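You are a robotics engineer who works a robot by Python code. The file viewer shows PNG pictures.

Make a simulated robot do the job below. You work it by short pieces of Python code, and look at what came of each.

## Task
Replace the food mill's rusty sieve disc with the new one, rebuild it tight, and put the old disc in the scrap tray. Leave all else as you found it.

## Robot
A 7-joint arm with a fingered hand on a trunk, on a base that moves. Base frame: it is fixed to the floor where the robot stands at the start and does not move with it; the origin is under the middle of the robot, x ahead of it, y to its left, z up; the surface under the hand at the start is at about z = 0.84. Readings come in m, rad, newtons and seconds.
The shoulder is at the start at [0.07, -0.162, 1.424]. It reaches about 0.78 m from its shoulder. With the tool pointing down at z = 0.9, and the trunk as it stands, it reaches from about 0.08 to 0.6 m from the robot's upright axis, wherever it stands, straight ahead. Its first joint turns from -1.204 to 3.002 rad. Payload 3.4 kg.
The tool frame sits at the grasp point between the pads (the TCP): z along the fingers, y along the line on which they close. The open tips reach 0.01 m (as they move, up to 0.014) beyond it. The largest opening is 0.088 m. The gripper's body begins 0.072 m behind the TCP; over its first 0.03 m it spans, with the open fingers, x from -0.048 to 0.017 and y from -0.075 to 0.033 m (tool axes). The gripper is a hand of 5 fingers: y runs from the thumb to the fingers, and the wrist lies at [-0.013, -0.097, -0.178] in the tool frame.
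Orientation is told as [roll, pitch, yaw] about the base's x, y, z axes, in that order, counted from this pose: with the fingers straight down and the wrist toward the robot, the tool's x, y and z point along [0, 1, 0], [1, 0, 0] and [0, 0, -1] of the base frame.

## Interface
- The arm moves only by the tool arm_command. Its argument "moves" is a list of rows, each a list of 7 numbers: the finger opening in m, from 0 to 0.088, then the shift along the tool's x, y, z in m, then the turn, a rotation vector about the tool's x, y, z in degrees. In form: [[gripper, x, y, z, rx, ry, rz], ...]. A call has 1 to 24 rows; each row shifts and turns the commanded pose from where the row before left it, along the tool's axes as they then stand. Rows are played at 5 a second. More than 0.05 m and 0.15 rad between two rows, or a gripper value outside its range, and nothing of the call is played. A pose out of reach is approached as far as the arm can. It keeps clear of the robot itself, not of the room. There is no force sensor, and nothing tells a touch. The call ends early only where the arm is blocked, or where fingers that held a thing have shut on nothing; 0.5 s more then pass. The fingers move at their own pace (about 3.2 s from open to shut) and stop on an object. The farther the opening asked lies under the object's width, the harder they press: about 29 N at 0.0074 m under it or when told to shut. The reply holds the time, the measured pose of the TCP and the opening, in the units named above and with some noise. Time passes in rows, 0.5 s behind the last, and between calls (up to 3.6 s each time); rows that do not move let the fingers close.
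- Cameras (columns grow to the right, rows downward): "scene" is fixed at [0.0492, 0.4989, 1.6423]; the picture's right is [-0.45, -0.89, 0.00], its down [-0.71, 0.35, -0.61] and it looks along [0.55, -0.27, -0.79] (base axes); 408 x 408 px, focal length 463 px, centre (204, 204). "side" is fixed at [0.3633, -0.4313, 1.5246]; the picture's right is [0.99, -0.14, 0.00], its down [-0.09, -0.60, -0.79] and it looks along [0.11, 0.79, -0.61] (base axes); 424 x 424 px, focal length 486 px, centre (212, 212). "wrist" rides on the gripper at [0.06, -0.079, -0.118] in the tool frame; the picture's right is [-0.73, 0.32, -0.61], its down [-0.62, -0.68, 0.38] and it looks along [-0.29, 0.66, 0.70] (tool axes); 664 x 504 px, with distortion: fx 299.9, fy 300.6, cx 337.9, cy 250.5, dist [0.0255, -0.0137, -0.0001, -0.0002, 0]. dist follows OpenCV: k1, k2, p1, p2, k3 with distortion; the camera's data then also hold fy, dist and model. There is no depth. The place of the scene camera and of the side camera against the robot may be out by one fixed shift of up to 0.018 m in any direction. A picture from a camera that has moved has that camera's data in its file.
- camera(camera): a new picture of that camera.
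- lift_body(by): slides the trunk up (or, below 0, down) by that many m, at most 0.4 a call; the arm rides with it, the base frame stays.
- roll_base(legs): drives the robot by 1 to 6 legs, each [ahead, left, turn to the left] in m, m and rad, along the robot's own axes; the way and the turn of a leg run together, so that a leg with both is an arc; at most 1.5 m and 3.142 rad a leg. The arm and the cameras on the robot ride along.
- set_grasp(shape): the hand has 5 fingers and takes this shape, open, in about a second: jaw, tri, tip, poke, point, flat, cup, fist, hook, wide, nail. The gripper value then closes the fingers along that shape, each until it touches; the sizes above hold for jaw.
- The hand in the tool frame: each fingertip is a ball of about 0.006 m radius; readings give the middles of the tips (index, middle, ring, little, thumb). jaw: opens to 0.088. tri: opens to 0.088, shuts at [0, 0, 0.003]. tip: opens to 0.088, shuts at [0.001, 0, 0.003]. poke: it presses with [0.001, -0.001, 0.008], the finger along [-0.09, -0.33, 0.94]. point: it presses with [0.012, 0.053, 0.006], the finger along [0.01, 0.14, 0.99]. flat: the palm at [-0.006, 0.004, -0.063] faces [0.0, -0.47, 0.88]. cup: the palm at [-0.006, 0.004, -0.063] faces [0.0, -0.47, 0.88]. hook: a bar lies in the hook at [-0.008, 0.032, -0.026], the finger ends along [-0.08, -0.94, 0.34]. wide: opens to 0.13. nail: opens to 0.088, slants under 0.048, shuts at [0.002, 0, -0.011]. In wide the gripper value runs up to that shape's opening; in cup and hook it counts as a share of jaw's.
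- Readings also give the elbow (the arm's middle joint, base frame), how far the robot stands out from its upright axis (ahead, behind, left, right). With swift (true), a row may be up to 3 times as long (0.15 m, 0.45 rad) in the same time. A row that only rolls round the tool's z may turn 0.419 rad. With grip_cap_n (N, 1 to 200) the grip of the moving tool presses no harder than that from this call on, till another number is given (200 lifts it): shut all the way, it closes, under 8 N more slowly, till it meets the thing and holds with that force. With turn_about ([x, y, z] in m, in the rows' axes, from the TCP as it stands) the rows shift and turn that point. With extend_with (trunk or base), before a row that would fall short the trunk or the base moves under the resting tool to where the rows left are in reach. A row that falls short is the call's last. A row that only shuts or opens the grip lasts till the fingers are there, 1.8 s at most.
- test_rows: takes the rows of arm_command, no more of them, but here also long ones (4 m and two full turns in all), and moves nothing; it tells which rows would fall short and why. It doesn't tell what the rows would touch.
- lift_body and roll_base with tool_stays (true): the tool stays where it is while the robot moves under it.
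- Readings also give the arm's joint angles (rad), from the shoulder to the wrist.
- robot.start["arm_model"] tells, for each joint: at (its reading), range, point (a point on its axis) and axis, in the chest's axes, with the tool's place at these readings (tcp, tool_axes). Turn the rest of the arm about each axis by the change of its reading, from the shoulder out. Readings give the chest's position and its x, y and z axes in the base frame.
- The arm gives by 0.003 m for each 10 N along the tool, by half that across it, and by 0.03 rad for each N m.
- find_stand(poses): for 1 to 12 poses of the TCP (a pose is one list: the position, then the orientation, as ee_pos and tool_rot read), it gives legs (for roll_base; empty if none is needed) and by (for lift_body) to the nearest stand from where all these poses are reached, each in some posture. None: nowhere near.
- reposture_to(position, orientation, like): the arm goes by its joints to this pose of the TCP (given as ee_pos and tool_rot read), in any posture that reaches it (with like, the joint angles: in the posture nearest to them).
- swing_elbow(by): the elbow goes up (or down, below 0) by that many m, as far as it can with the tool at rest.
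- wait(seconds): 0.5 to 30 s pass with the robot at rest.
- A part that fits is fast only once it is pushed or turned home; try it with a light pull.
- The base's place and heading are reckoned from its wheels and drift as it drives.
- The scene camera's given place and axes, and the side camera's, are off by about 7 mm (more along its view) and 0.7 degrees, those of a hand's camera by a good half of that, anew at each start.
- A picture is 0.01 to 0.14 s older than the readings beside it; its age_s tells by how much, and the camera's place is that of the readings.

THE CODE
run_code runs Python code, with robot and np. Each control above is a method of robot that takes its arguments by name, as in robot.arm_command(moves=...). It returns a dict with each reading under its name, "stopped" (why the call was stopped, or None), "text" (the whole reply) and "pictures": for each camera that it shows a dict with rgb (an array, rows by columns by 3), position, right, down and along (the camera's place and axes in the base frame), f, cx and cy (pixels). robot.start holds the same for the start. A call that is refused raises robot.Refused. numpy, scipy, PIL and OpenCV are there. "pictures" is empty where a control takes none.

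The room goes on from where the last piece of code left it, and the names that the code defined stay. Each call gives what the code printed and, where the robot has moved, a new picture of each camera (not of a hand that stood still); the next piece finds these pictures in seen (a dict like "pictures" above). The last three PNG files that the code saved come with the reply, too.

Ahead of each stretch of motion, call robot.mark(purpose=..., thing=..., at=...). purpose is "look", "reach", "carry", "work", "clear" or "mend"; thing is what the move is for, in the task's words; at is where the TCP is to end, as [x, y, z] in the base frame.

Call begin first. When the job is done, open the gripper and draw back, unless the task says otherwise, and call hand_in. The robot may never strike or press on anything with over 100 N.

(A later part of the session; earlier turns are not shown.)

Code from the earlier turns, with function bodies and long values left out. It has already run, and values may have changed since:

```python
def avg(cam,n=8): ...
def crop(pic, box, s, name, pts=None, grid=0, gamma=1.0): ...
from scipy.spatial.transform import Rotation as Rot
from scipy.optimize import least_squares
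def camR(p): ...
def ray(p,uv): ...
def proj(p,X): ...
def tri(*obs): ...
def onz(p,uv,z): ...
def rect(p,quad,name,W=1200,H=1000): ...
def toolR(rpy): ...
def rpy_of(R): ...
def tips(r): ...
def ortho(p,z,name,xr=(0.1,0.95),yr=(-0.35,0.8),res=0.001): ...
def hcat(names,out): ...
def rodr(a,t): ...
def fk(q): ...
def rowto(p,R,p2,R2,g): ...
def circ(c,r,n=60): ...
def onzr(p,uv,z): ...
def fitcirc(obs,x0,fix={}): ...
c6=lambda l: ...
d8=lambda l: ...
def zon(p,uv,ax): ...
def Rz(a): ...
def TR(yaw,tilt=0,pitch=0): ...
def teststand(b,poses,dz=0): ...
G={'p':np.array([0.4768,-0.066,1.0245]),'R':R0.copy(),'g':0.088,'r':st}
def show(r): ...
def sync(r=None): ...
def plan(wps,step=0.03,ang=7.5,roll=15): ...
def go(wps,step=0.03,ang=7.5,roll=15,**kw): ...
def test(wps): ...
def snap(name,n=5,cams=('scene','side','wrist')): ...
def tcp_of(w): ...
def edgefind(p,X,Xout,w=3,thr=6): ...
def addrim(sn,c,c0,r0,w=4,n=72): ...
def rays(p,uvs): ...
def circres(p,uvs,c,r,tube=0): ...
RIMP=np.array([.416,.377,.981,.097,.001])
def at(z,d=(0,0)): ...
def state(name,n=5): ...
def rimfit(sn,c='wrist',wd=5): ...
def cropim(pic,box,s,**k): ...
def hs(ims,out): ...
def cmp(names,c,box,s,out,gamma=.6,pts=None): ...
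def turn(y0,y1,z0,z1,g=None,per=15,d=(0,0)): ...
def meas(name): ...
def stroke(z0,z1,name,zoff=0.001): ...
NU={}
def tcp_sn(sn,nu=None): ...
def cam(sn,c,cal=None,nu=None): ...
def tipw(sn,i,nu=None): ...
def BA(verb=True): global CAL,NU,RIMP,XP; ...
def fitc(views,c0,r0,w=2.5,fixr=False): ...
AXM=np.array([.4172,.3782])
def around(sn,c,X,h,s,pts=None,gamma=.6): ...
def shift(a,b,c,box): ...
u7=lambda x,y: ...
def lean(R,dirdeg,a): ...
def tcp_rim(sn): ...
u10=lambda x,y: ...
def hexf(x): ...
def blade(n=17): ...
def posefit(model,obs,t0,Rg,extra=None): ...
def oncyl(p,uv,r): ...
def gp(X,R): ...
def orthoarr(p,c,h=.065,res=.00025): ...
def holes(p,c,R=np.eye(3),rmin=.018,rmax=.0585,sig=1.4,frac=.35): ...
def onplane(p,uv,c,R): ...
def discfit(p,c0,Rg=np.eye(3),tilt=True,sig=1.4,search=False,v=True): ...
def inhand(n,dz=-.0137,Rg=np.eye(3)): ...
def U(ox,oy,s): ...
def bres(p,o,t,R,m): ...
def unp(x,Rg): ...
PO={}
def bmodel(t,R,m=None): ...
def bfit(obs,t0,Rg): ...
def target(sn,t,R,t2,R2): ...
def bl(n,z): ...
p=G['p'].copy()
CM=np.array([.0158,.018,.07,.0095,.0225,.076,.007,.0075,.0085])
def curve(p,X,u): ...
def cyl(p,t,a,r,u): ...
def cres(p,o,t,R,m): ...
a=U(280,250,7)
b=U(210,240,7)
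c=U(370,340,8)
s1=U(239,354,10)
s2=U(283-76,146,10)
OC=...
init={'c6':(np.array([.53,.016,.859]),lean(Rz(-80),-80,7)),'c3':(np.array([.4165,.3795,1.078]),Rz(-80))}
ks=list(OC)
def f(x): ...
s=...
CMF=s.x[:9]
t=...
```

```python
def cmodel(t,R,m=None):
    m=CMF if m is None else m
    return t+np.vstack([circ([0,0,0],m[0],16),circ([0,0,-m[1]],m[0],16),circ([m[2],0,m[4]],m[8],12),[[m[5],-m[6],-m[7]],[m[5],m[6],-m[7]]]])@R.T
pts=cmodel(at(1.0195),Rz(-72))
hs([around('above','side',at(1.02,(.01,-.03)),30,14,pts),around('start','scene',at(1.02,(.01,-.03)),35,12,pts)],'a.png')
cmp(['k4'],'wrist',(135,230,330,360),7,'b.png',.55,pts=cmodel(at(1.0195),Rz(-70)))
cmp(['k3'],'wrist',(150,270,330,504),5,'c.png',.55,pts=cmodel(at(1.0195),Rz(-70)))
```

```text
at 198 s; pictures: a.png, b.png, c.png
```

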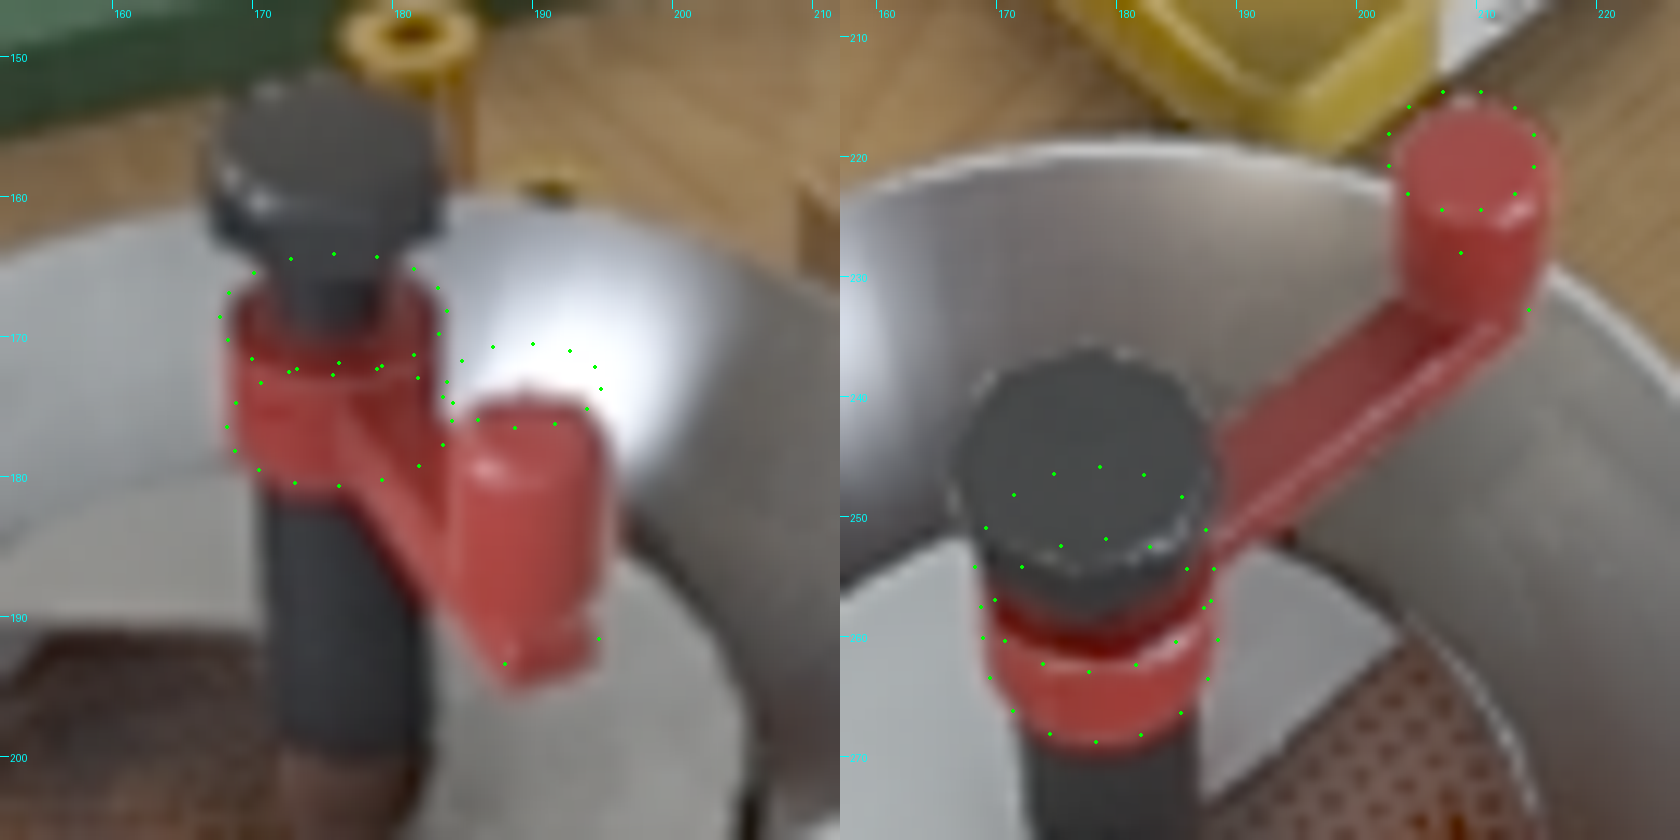

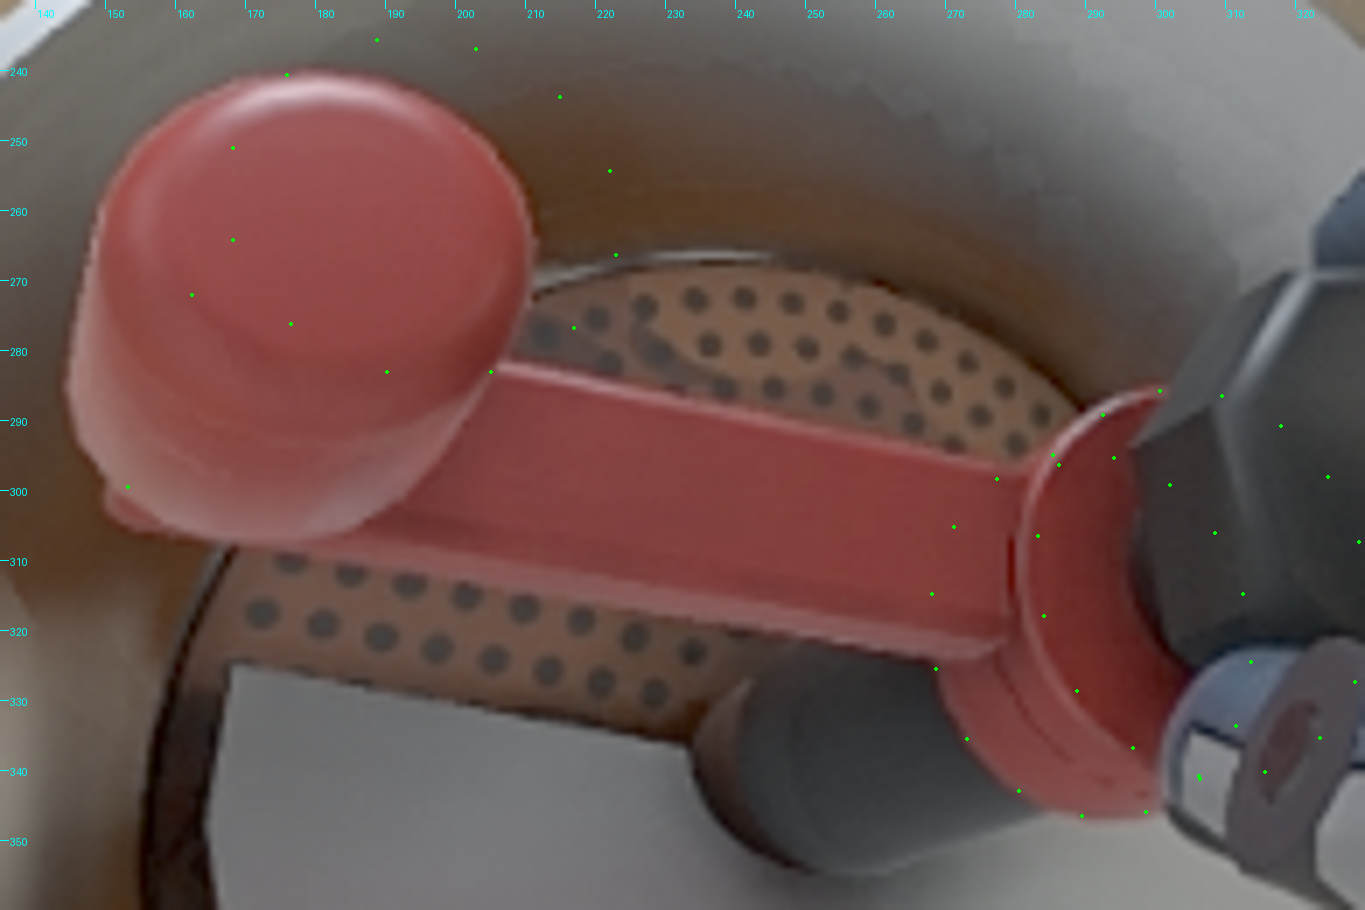

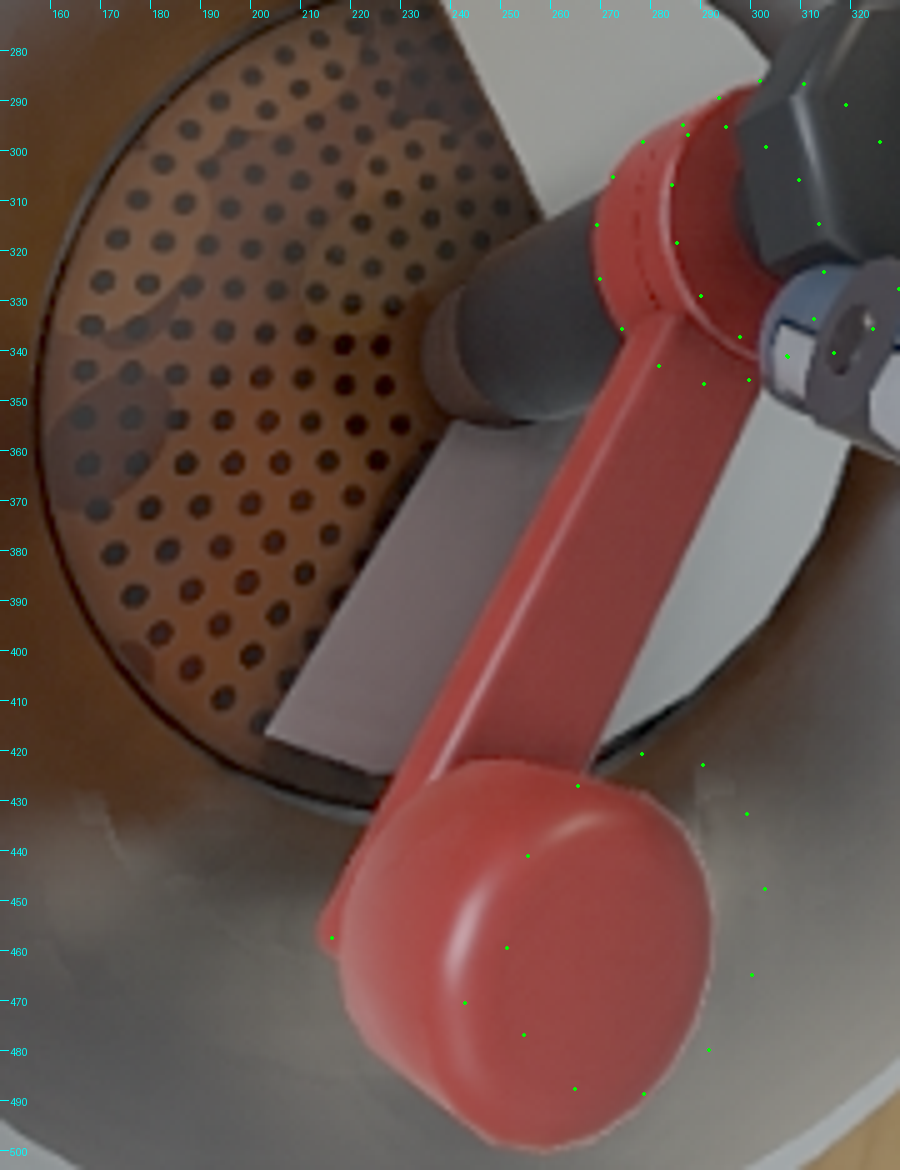

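```python
k4=U(135,230,7);k3=U(150,270,5)
OC['k4']=[('k4','wrist',{'ktop':k4((320,70),(440,105),(520,185),(538,260)),'ks':k4((85,280),(75,340),(480,400),(445,450)),'botc':k4((960,735),(1040,803),(1120,820)),'topc':k4((1090,410),(1140,388))}),
('k3','wrist',{'ktop':k3((680,825),(713,930),(690,1040),(620,1122)),'ks':k3((560,766),(620,783),(400,1070),(460,1118)),'botc':k3((592,240),(605,300),(620,163)),'hs':k3((690,112)),'corner':k3((316,940))}),
('k4','side',{'kc':(191.3,177.6)})]
OC['above']=[('above','side',{'kc':(189.8,177.2),'corner':(188.8,195.2),'botc':[(176,181.1)],'hs':[(168.3,174),(183.4,173)]}),('start','scene',{'kc':(209.8,220.5),'botc':[(178.5,269.6)],'hs':[(168.8,260),(188.2,260)]})]
init['k4']=(at(1.0195),Rz(-70));init['above']=(at(1.0195),Rz(-72));ks=list(OC)
def f(x):
    m=x[:9];e=[(m-CM)/.002]
    for i,k in enumerate(ks):
        t,R=unp(x[9+6*i:],init[k][1])
        for sn,cn,o in OC[k]:
            p=cam(sn,cn)
            if sn=='e10': p['position']=p['position']+(x[-6:-3] if cn=='side' else x[-3:])
            e.append(cres(p,o,t,R,m)/.5)
    e.append(x[-6:]/.002);e=np.concatenate(e);e=np.sign(e)*np.sqrt(2*(np.sqrt(1+e*e)-1));ex_=[]
    for k,tl in(('k4',.7),('above',.3)):
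        t,R=unp(x[9+6*ks.index(k):],init[k][1]);ex_+=list((t[:2]-AXM)/.0005)+list((np.degrees(R[:2,2])-tl*np.array([.3,-.95]))/.25)
    return np.r_[e,ex_]
s=least_squares(f,np.r_[CM,np.concatenate([np.r_[init[k][0],0,0,0] for k in ks]),np.zeros(6)],x_scale=.001)
CMF=s.x[:9];print(CMF.round(4),np.abs(s.fun).mean(),np.abs(s.fun).max(),s.x[-6:].round(4))
for i,k in enumerate(ks):
    t,R=unp(s.x[9+6*i:],init[k][1]);PO[k]=(t,R);tt,RR=tcp_sn(k)
    print(k,t.round(4),'yaw',np.degrees(np.arctan2(R[1,0],R[0,0])).round(1),'tilt',np.degrees(np.arcsin(R[:2,2])).round(1),'in tool',(RR.T@(t-tt)*1000).round(1),np.degrees(RR.T@R[:,2]).round(1),'lowest',cmodel(t,R)[16:32,2].min().round(4),cmodel(t,R)[-2:,2].round(4))
cmp(['c6'],'wrist',(280,250,495,410),6,'b.png',.55,pts=cmodel(*PO['c6']))
```

```text
[0.0158 0.0173 0.0691 0.0109 0.0242 0.0741 0.0069 0.0129 0.01  ] 0.6080392304151503 2.1093695322470363 [ 0.0011 -0.002   0.0004  0.0006  0.      0.0007]
c6 [0.5277 0.0182 0.8601] yaw -79.0 tilt [ 0.2 -4.7] in tool [ 5.8 -0.3 -8.2] [  2.8  -0.4 -57.2] lowest 0.8416 [0.8412 0.8414]
c3 [0.415  0.3803 1.0791] yaw -79.5 tilt [ 1.4 -3.6] in tool [ 3.9  0.2 -8.7] [ -3.6   0.1 -57.2] lowest 1.0608 [1.0615 1.0613]
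k4 [0.4171 0.3777 1.0184] yaw -69.2 tilt [ 0.2 -1.2] in tool [ 0.9  1.1 26. ] [  1.5   0.  -57.3] lowest 1.0008 [1.004 1.004]
above [0.4171 0.3782 1.0178] yaw -71.6 tilt [ 0.1 -0.3] in tool [-0.8  3.4 95.9] [ -0.6  -0.2 -57.3] lowest 1.0004 [1.0045 1.0045]
at 198 s; pictures: b.png
```

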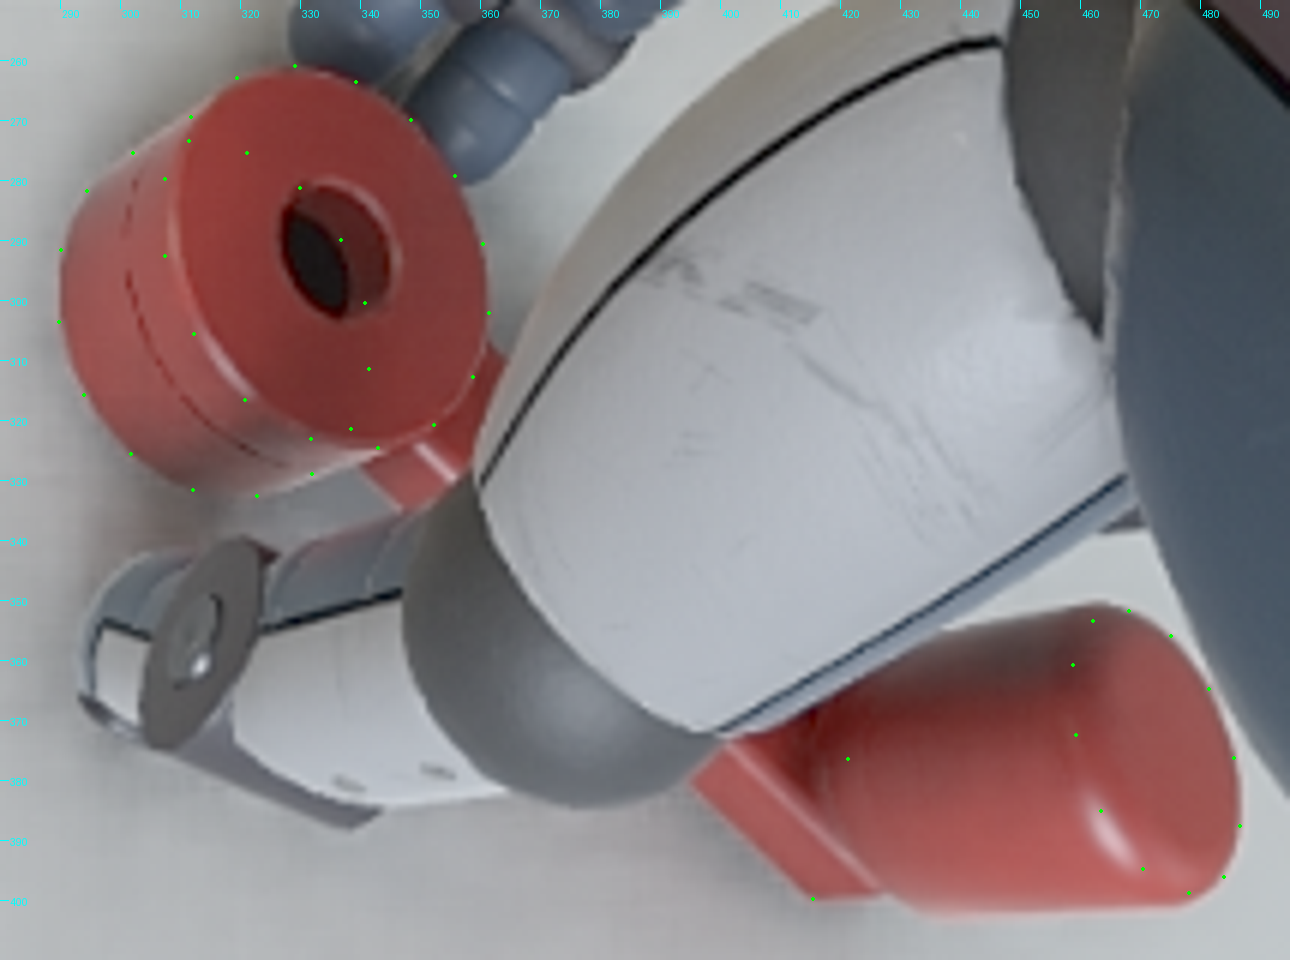

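```python
ct,cR=PO['c6'];RH=cR@Rz(72)@TR(18);tg=ct-cR[:,2]*.0065+[.0003,-.0005,0]
G['p']=G['p']+[.0003,-.001,.0005];G['R']=Rot.from_rotvec(np.radians([.25,0,.2])).as_matrix()@G['R']
robot.mark(purpose='reach',thing="food mill's crank",at=tg.tolist())
wp=[((.445,.26,1.05),TR(16)),((.51,.06,.96),RH),(tg+[0,0,.05],RH),(tg+[0,0,.02],RH),(tg,RH,None,.01)]
r=go(wp,step=.035);state('f0')
cmp(['f0'],'wrist',(280,240,505,410),6,'a.png',.55,pts=cmodel(ct,cR))
```

```text
t 202.2 pos [0.5271, 0.0188, 0.8556] rpy [ 4.4 -0.8 10.8] w 0.0464 err mm [-0.9  0.6  2. ] deg [-0.2 -0.1 -0.2] stop None
f0 settled [0.5273 0.0186 0.854 ] [ 4.3  -0.67 10.86] err [-0.7  0.4  0.3] tips [[0.0082, 0.0276, 0.0044], [-0.0082, 0.0293, 0.0029], [-0.021, -0.0056, -0.0468], [-0.0293, -0.0071, -0.0523], [0.0011, -0.0303, 0.0021]]
at 202 s; pictures: scene, wrist, side, a.png
```

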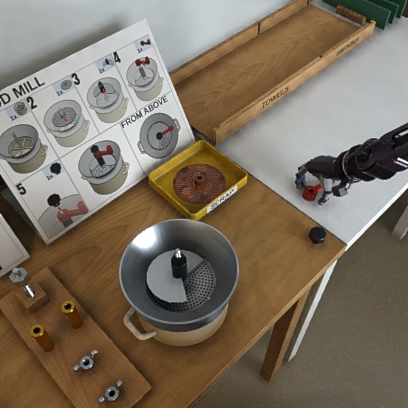

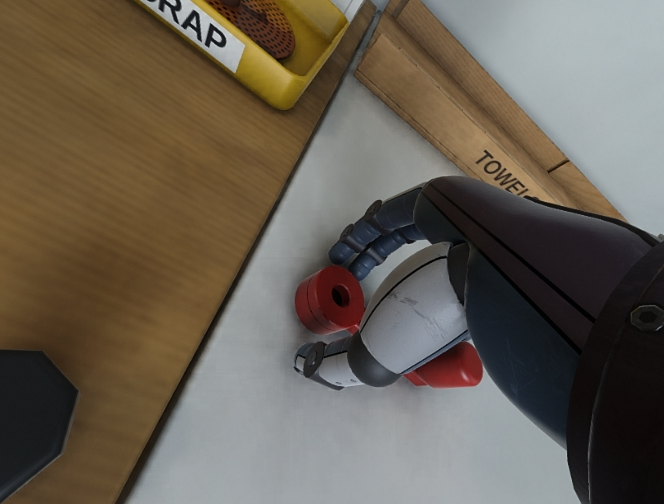

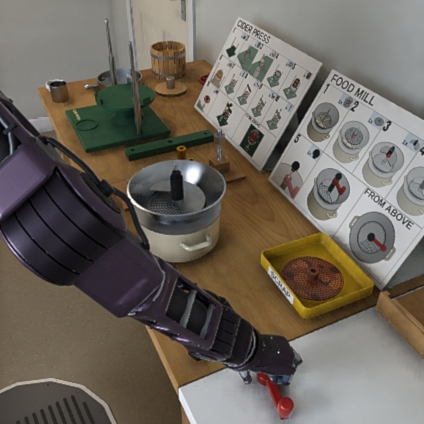

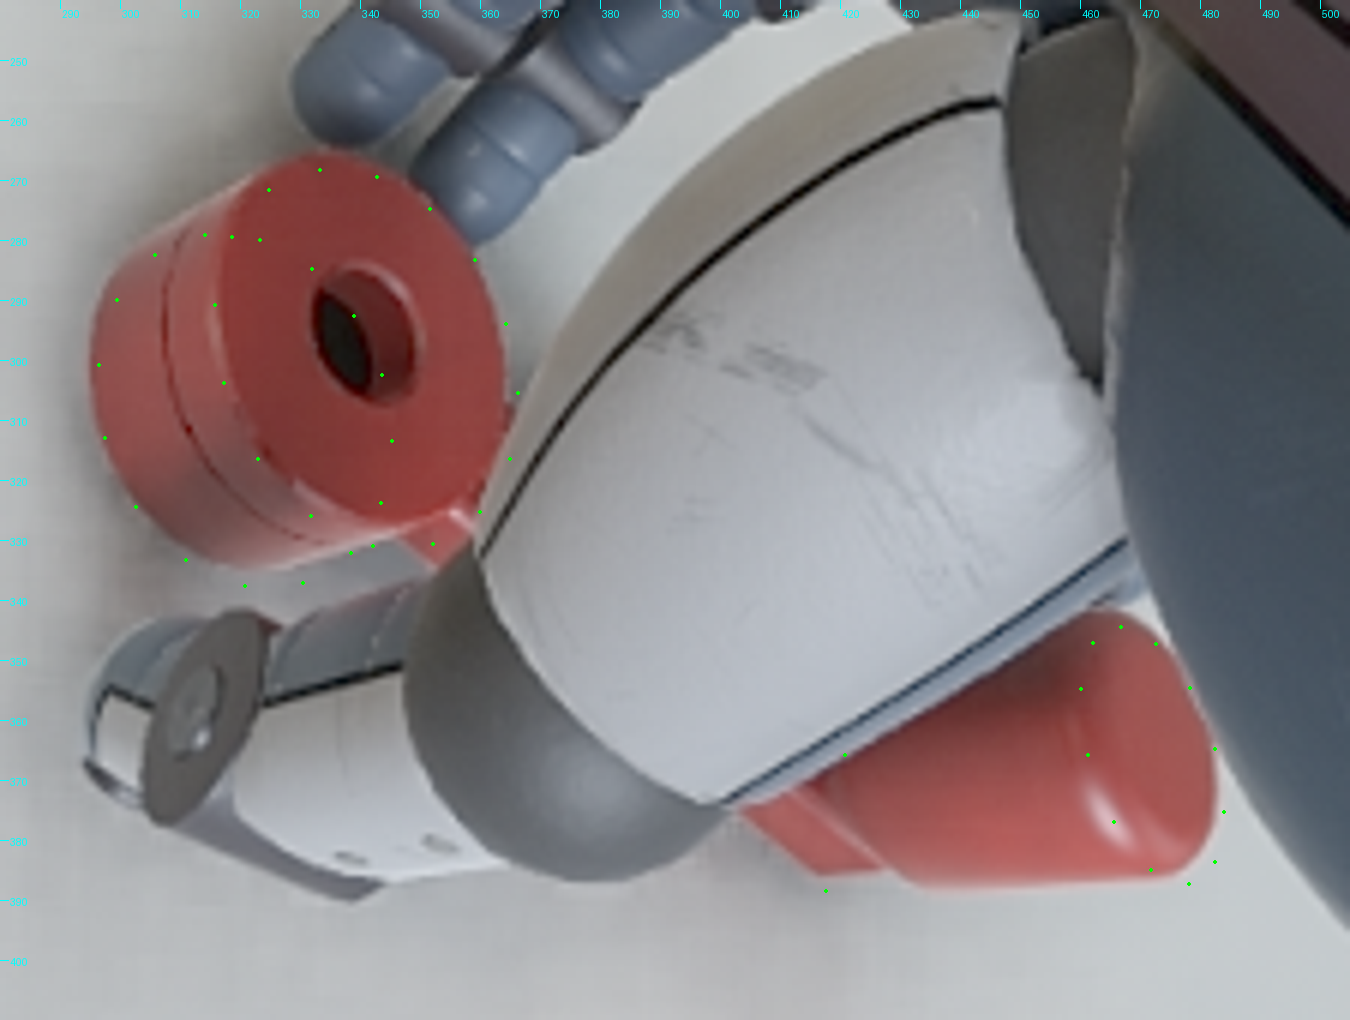

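```python
r=go([(G['p']+RH@np.array([.001,.001,.0007]),None,.04),(None,None,.0),(None,None,.0)],grip_cap_n=7);state('f1')
assert .02<r['width']<.036
robot.mark(purpose='carry',thing="food mill's crank",at=at(1.0115).tolist())
p=G['p'].copy()
r=go([(None,None),(p+[0,0,.014],None,None,.007),(p+[0,0,.06],None)],grip_cap_n=22);state('f2')
cmp(['f1','f2'],'wrist',(280,240,505,410),4,'a.png',.55)
```

```text
t 204.3 pos [0.5289, 0.0185, 0.8536] rpy [ 4.3 -0.8 10.7] w 0.0236 err mm [ 0.1 -0.9  0.6] deg [-0.3 -0.1 -0.3] stop None
f1 settled [0.5288 0.0191 0.8541] [ 4.34 -0.61 10.78] err [-0.  -0.3  1.1] tips [[0.0079, 0.013, 0.0029], [-0.0075, 0.0174, 0.0031], [-0.0201, -0.0058, -0.0507], [-0.0299, -0.0066, -0.0561], [-0.0004, -0.019, 0.0016]]
t 206.0 pos [0.5282, 0.0207, 0.9123] rpy [ 4.3 -0.8 10.7] w 0.019 err mm [-0.6  1.3 -0.7] deg [-0.3 -0.1 -0.3] stop None
f2 settled [0.5301 0.0207 0.9144] [ 4.29 -0.67 10.73] err [1.3 1.3 1.3] tips [[0.008, 0.0112, 0.0026], [-0.0075, 0.0174, 0.0031], [-0.0206, -0.0038, -0.0547], [-0.031, -0.0044, -0.0587], [0.0003, -0.0167, 0.0016]]
at 206 s; pictures: scene, wrist, side, a.png
```

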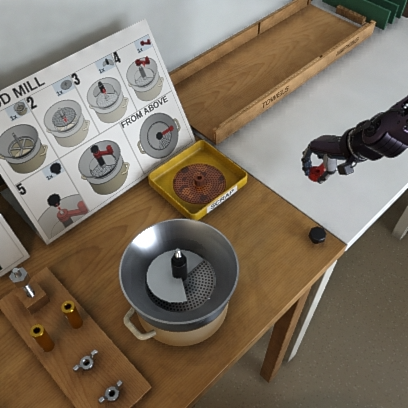

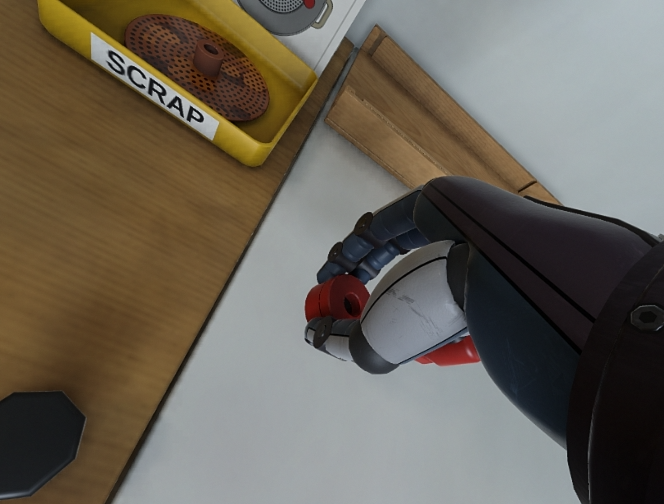

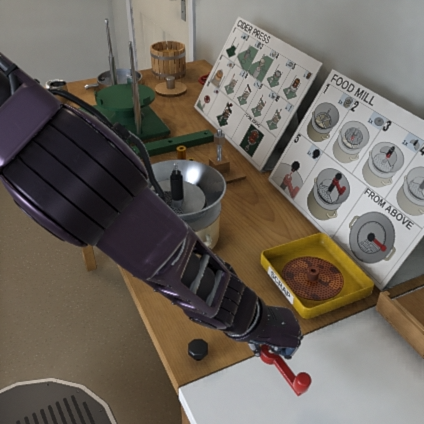

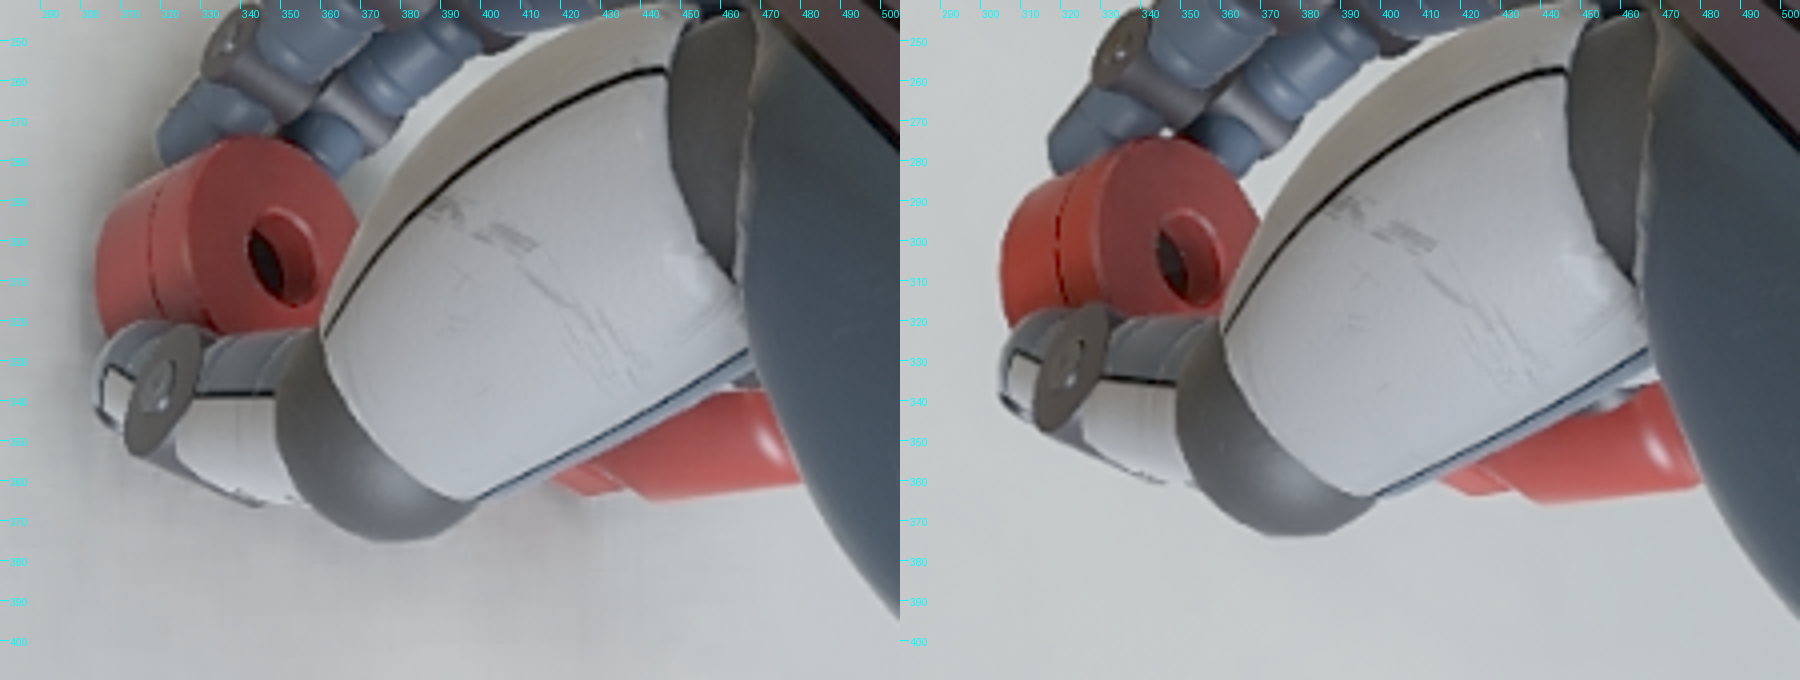

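```python
cmp(['f2'],'wrist',(290,255,490,385),8,'a.png',.55)
hs([around('f2',k,[.54,-.015,.915],38,10) for k in ('side','scene')],'c.png')
```

```text
at 206 s; pictures: a.png, c.png
```

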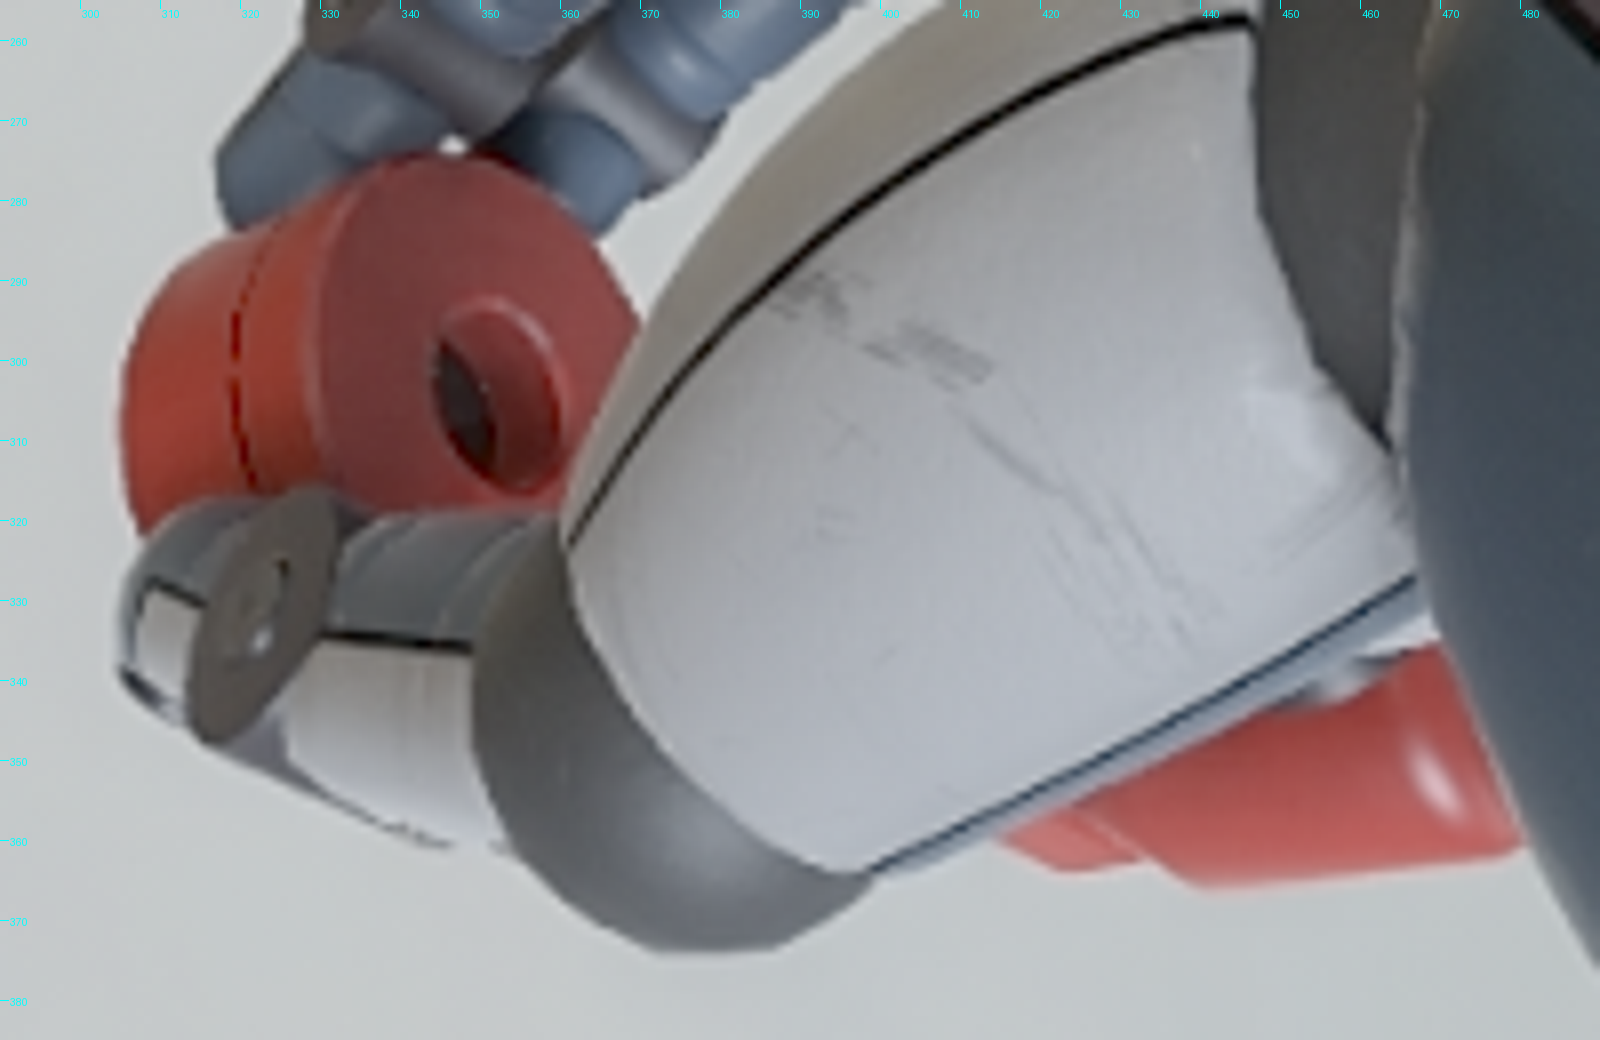

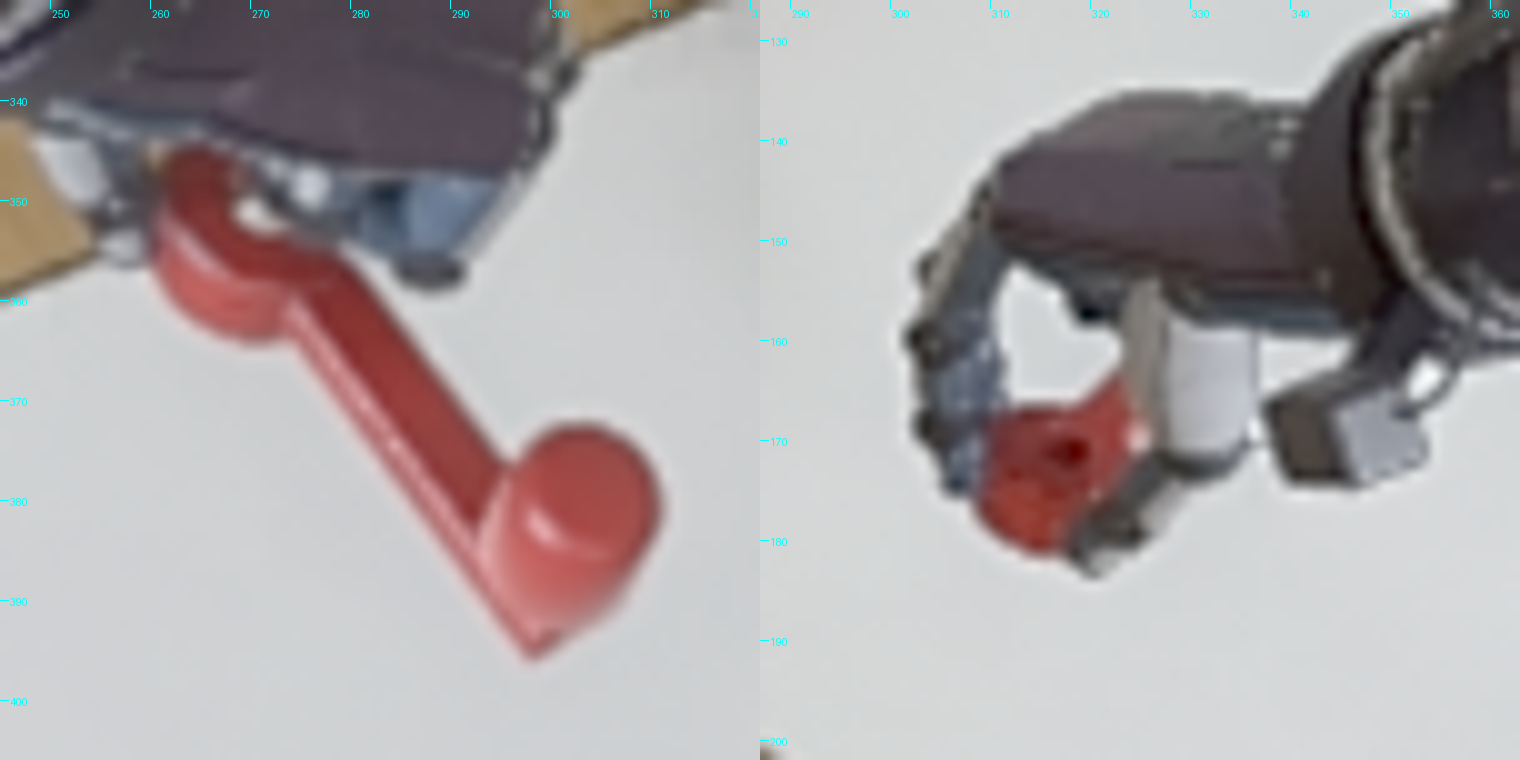

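```python
a=U(290,255,8);s1=U(245,330,10)
oc={'hole':a((500,396)),'topc':a((455,152),(560,200),(630,300)),'botc':a((120,410),(132,500),(150,305)),'hs':a((290,210)),'ks':a((1230,887),(1450,861)),'corner':a((1060,871))}
def cfit(obs,t0,Rg):
    f=lambda x:np.concatenate([cres(p,o,*unp(x,Rg),CMF)/.5 for p,o in obs])
    s=least_squares(f,np.r_[t0,0,0,0],x_scale=.001,loss='soft_l1');t,R=unp(s.x,Rg)
    print('crank',t.round(4),'yaw',np.degrees(np.arctan2(R[1,0],R[0,0])).round(1),'tilt',np.degrees(np.arcsin(R[:2,2])).round(1),'res',np.abs(s.fun).mean().round(2));return t,R
cfit([(cam('f2','wrist'),oc)],[.53,.016,.921],Rz(-65))
ps=cam('f2','side');ps['position']=ps['position']+[.0011,-.002,.0004]
ct,cR=cfit([(cam('f2','wrist'),oc),(ps,{'kc':s1((587,487)),'corner':s1((532,662)),'botc':s1((250,346),(175,310)),'ks':s1((497,490),(640,570))})],[.53,.016,.921],Rz(-65))
tt,RR=tcp_sn('f2');print((RR.T@(ct-tt)*1000).round(1),np.degrees(RR.T@cR[:,2]).round(1))
p2,R2=target('f2',ct,cR,at(1.064),Rz(-72));print(p2,np.degrees(rpy_of(R2)))
wp=[((.51,.09,1.02),R2),((.45,.25,1.075),None),(p2+[.003,-.025,.012],None),(p2,None)]
test(wp)
```

```text
crank [0.5309 0.0149 0.9222] yaw -64.7 tilt [ 2.6 -7.4] res 0.3
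crank [0.5306 0.0149 0.9225] yaw -64.7 tilt [ 2.6 -7.6] res 1.18
[-5.1 -0.5 -8.5] [ -3.6   1.8 -57.2]
[0.41639553 0.3815179  1.05383265] [-3.340621   -1.81376427  3.85432493]
every row is in reach
at 206 s; pictures: scene, wrist, side
```

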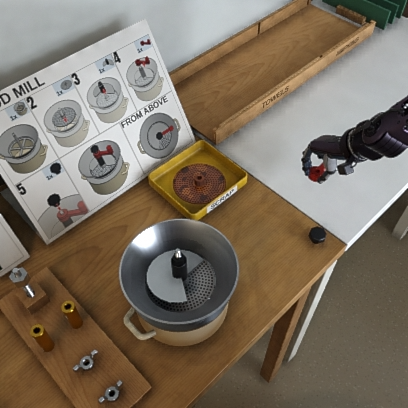

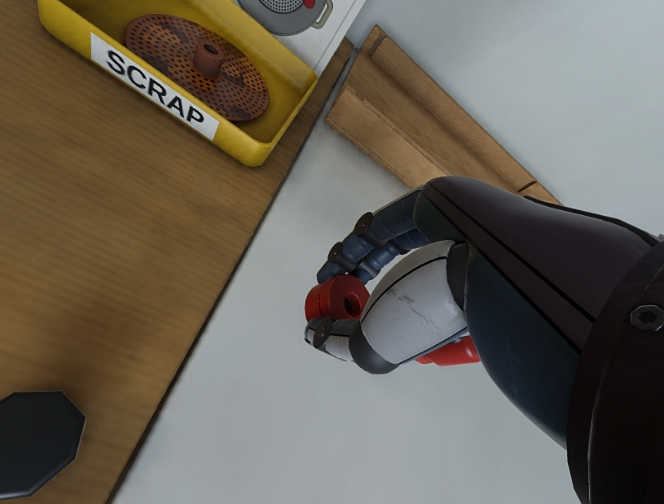

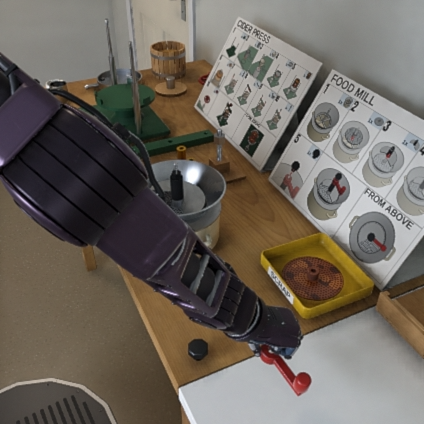

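```python
r=go(wp,step=.033)
def cl(n,z,ref='f2'):
    state(n);t=tcp_rim(n);NU[n]=np.r_[t-tcp_sn(n)[0],0,0,0];sh=shift(ref,n,'wrist',(315,285,360,316));sh2=shift(ref,n,'wrist',(455,342,472,360));print('in-hand px',sh,sh2)
    return cfit([(cam(n,'wrist'),oc)],at(z),Rz(-72)),sh
(ct,cR),sh=cl('f3',1.064)
cmp(['f3'],'wrist',(260,255,490,385),7,'a.png',.55,pts=cmodel(ct,cR))
hs([around('f3','side',at(1.04,(.01,-.02)),32,14,cmodel(ct,cR))],'c.png')
```

```text
t 210.2 pos [0.4163, 0.3805, 1.0535] rpy [-3.5 -1.7  3.8] w 0.0167 err mm [-0.1 -1.  -0.3] deg [-0.2  0.1 -0.1] stop None
f3 settled [0.4161 0.3804 1.0538] [-3.52 -1.57  3.77] err [-0.3 -1.1 -0. ] tips [[0.0071, 0.0093, 0.0025], [-0.0045, 0.0185, 0.0035], [-0.0212, -0.0027, -0.0549], [-0.031, -0.0044, -0.0587], [-0.0032, -0.0162, 0.0021]]
rim in f3 wrist [0.4168 0.3781 0.9787] inl 69 95
tcp by rim [0.4165 0.3805 1.054 ] vs cmd [ 0.1 -1.   0.2]
Traceback (most recent call last):
  File "code78", line 6, in <module>
    (ct,cR),sh=cl('f3',1.064)
               ~~^^^^^^^^^^^^
  File "code78", line 4, in cl
    state(n);t=tcp_rim(n);NU[n]=np.r_[t-tcp_sn(n)[0],0,0,0];sh=shift(ref,n,'wrist',(315,285,360,316));sh2=shift(ref,n,'wrist',(455,342,472,360));print('in-hand px',sh,sh2)
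                                                                                                          ~~~~~^^^^^^^^^^^^^^^^^^^^^^^^^^^^^^^^^
  File "code30", line 8, in shift
    _,M=cv2.findTransformECC(T,B,M,cv2.MOTION_TRANSLATION,(3,200,1e-6),None,3); return (M[:,2]-box[:2]).round(2)
        ~~~~~~~~~~~~~~~~~~~~^^^^^^^^^^^^^^^^^^^^^^^^^^^^^^^^^^^^^^^^^^^^^^^^^^
cv2.error: OpenCV(4.12.0) /io/opencv/modules/video/src/ecc.cpp:589: error: (-7:Iterations do not converge) The algorithm stopped before its convergence. The correlation is going to be minimized. Images may be uncorrelated or non-overlapped in function 'findTransformECC'
at 210 s; pictures: scene, wrist, side
```

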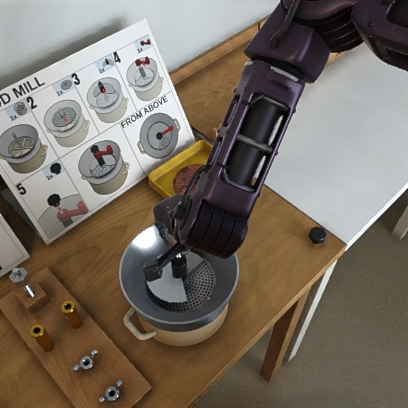

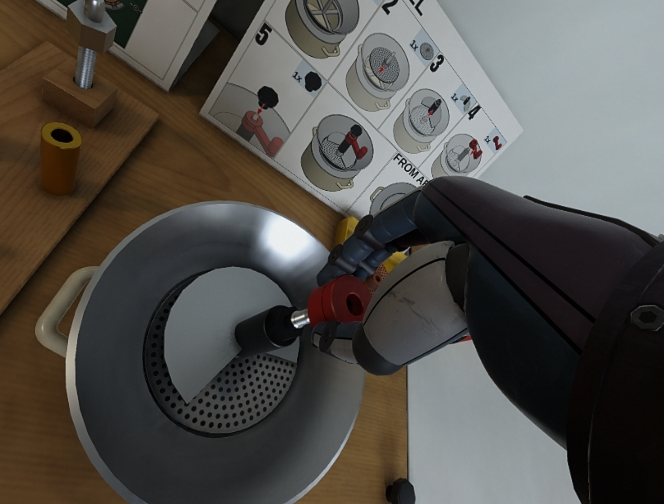

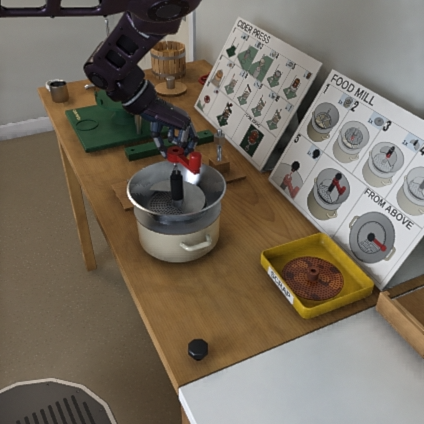

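```python
cmp(['f3'],'wrist',(280,255,490,385),8,'a.png',.55)
cmp(['f3'],'side',(150,125,215,185),16,'c.png',.55)
```

```text
at 210 s; pictures: a.png, c.png
```

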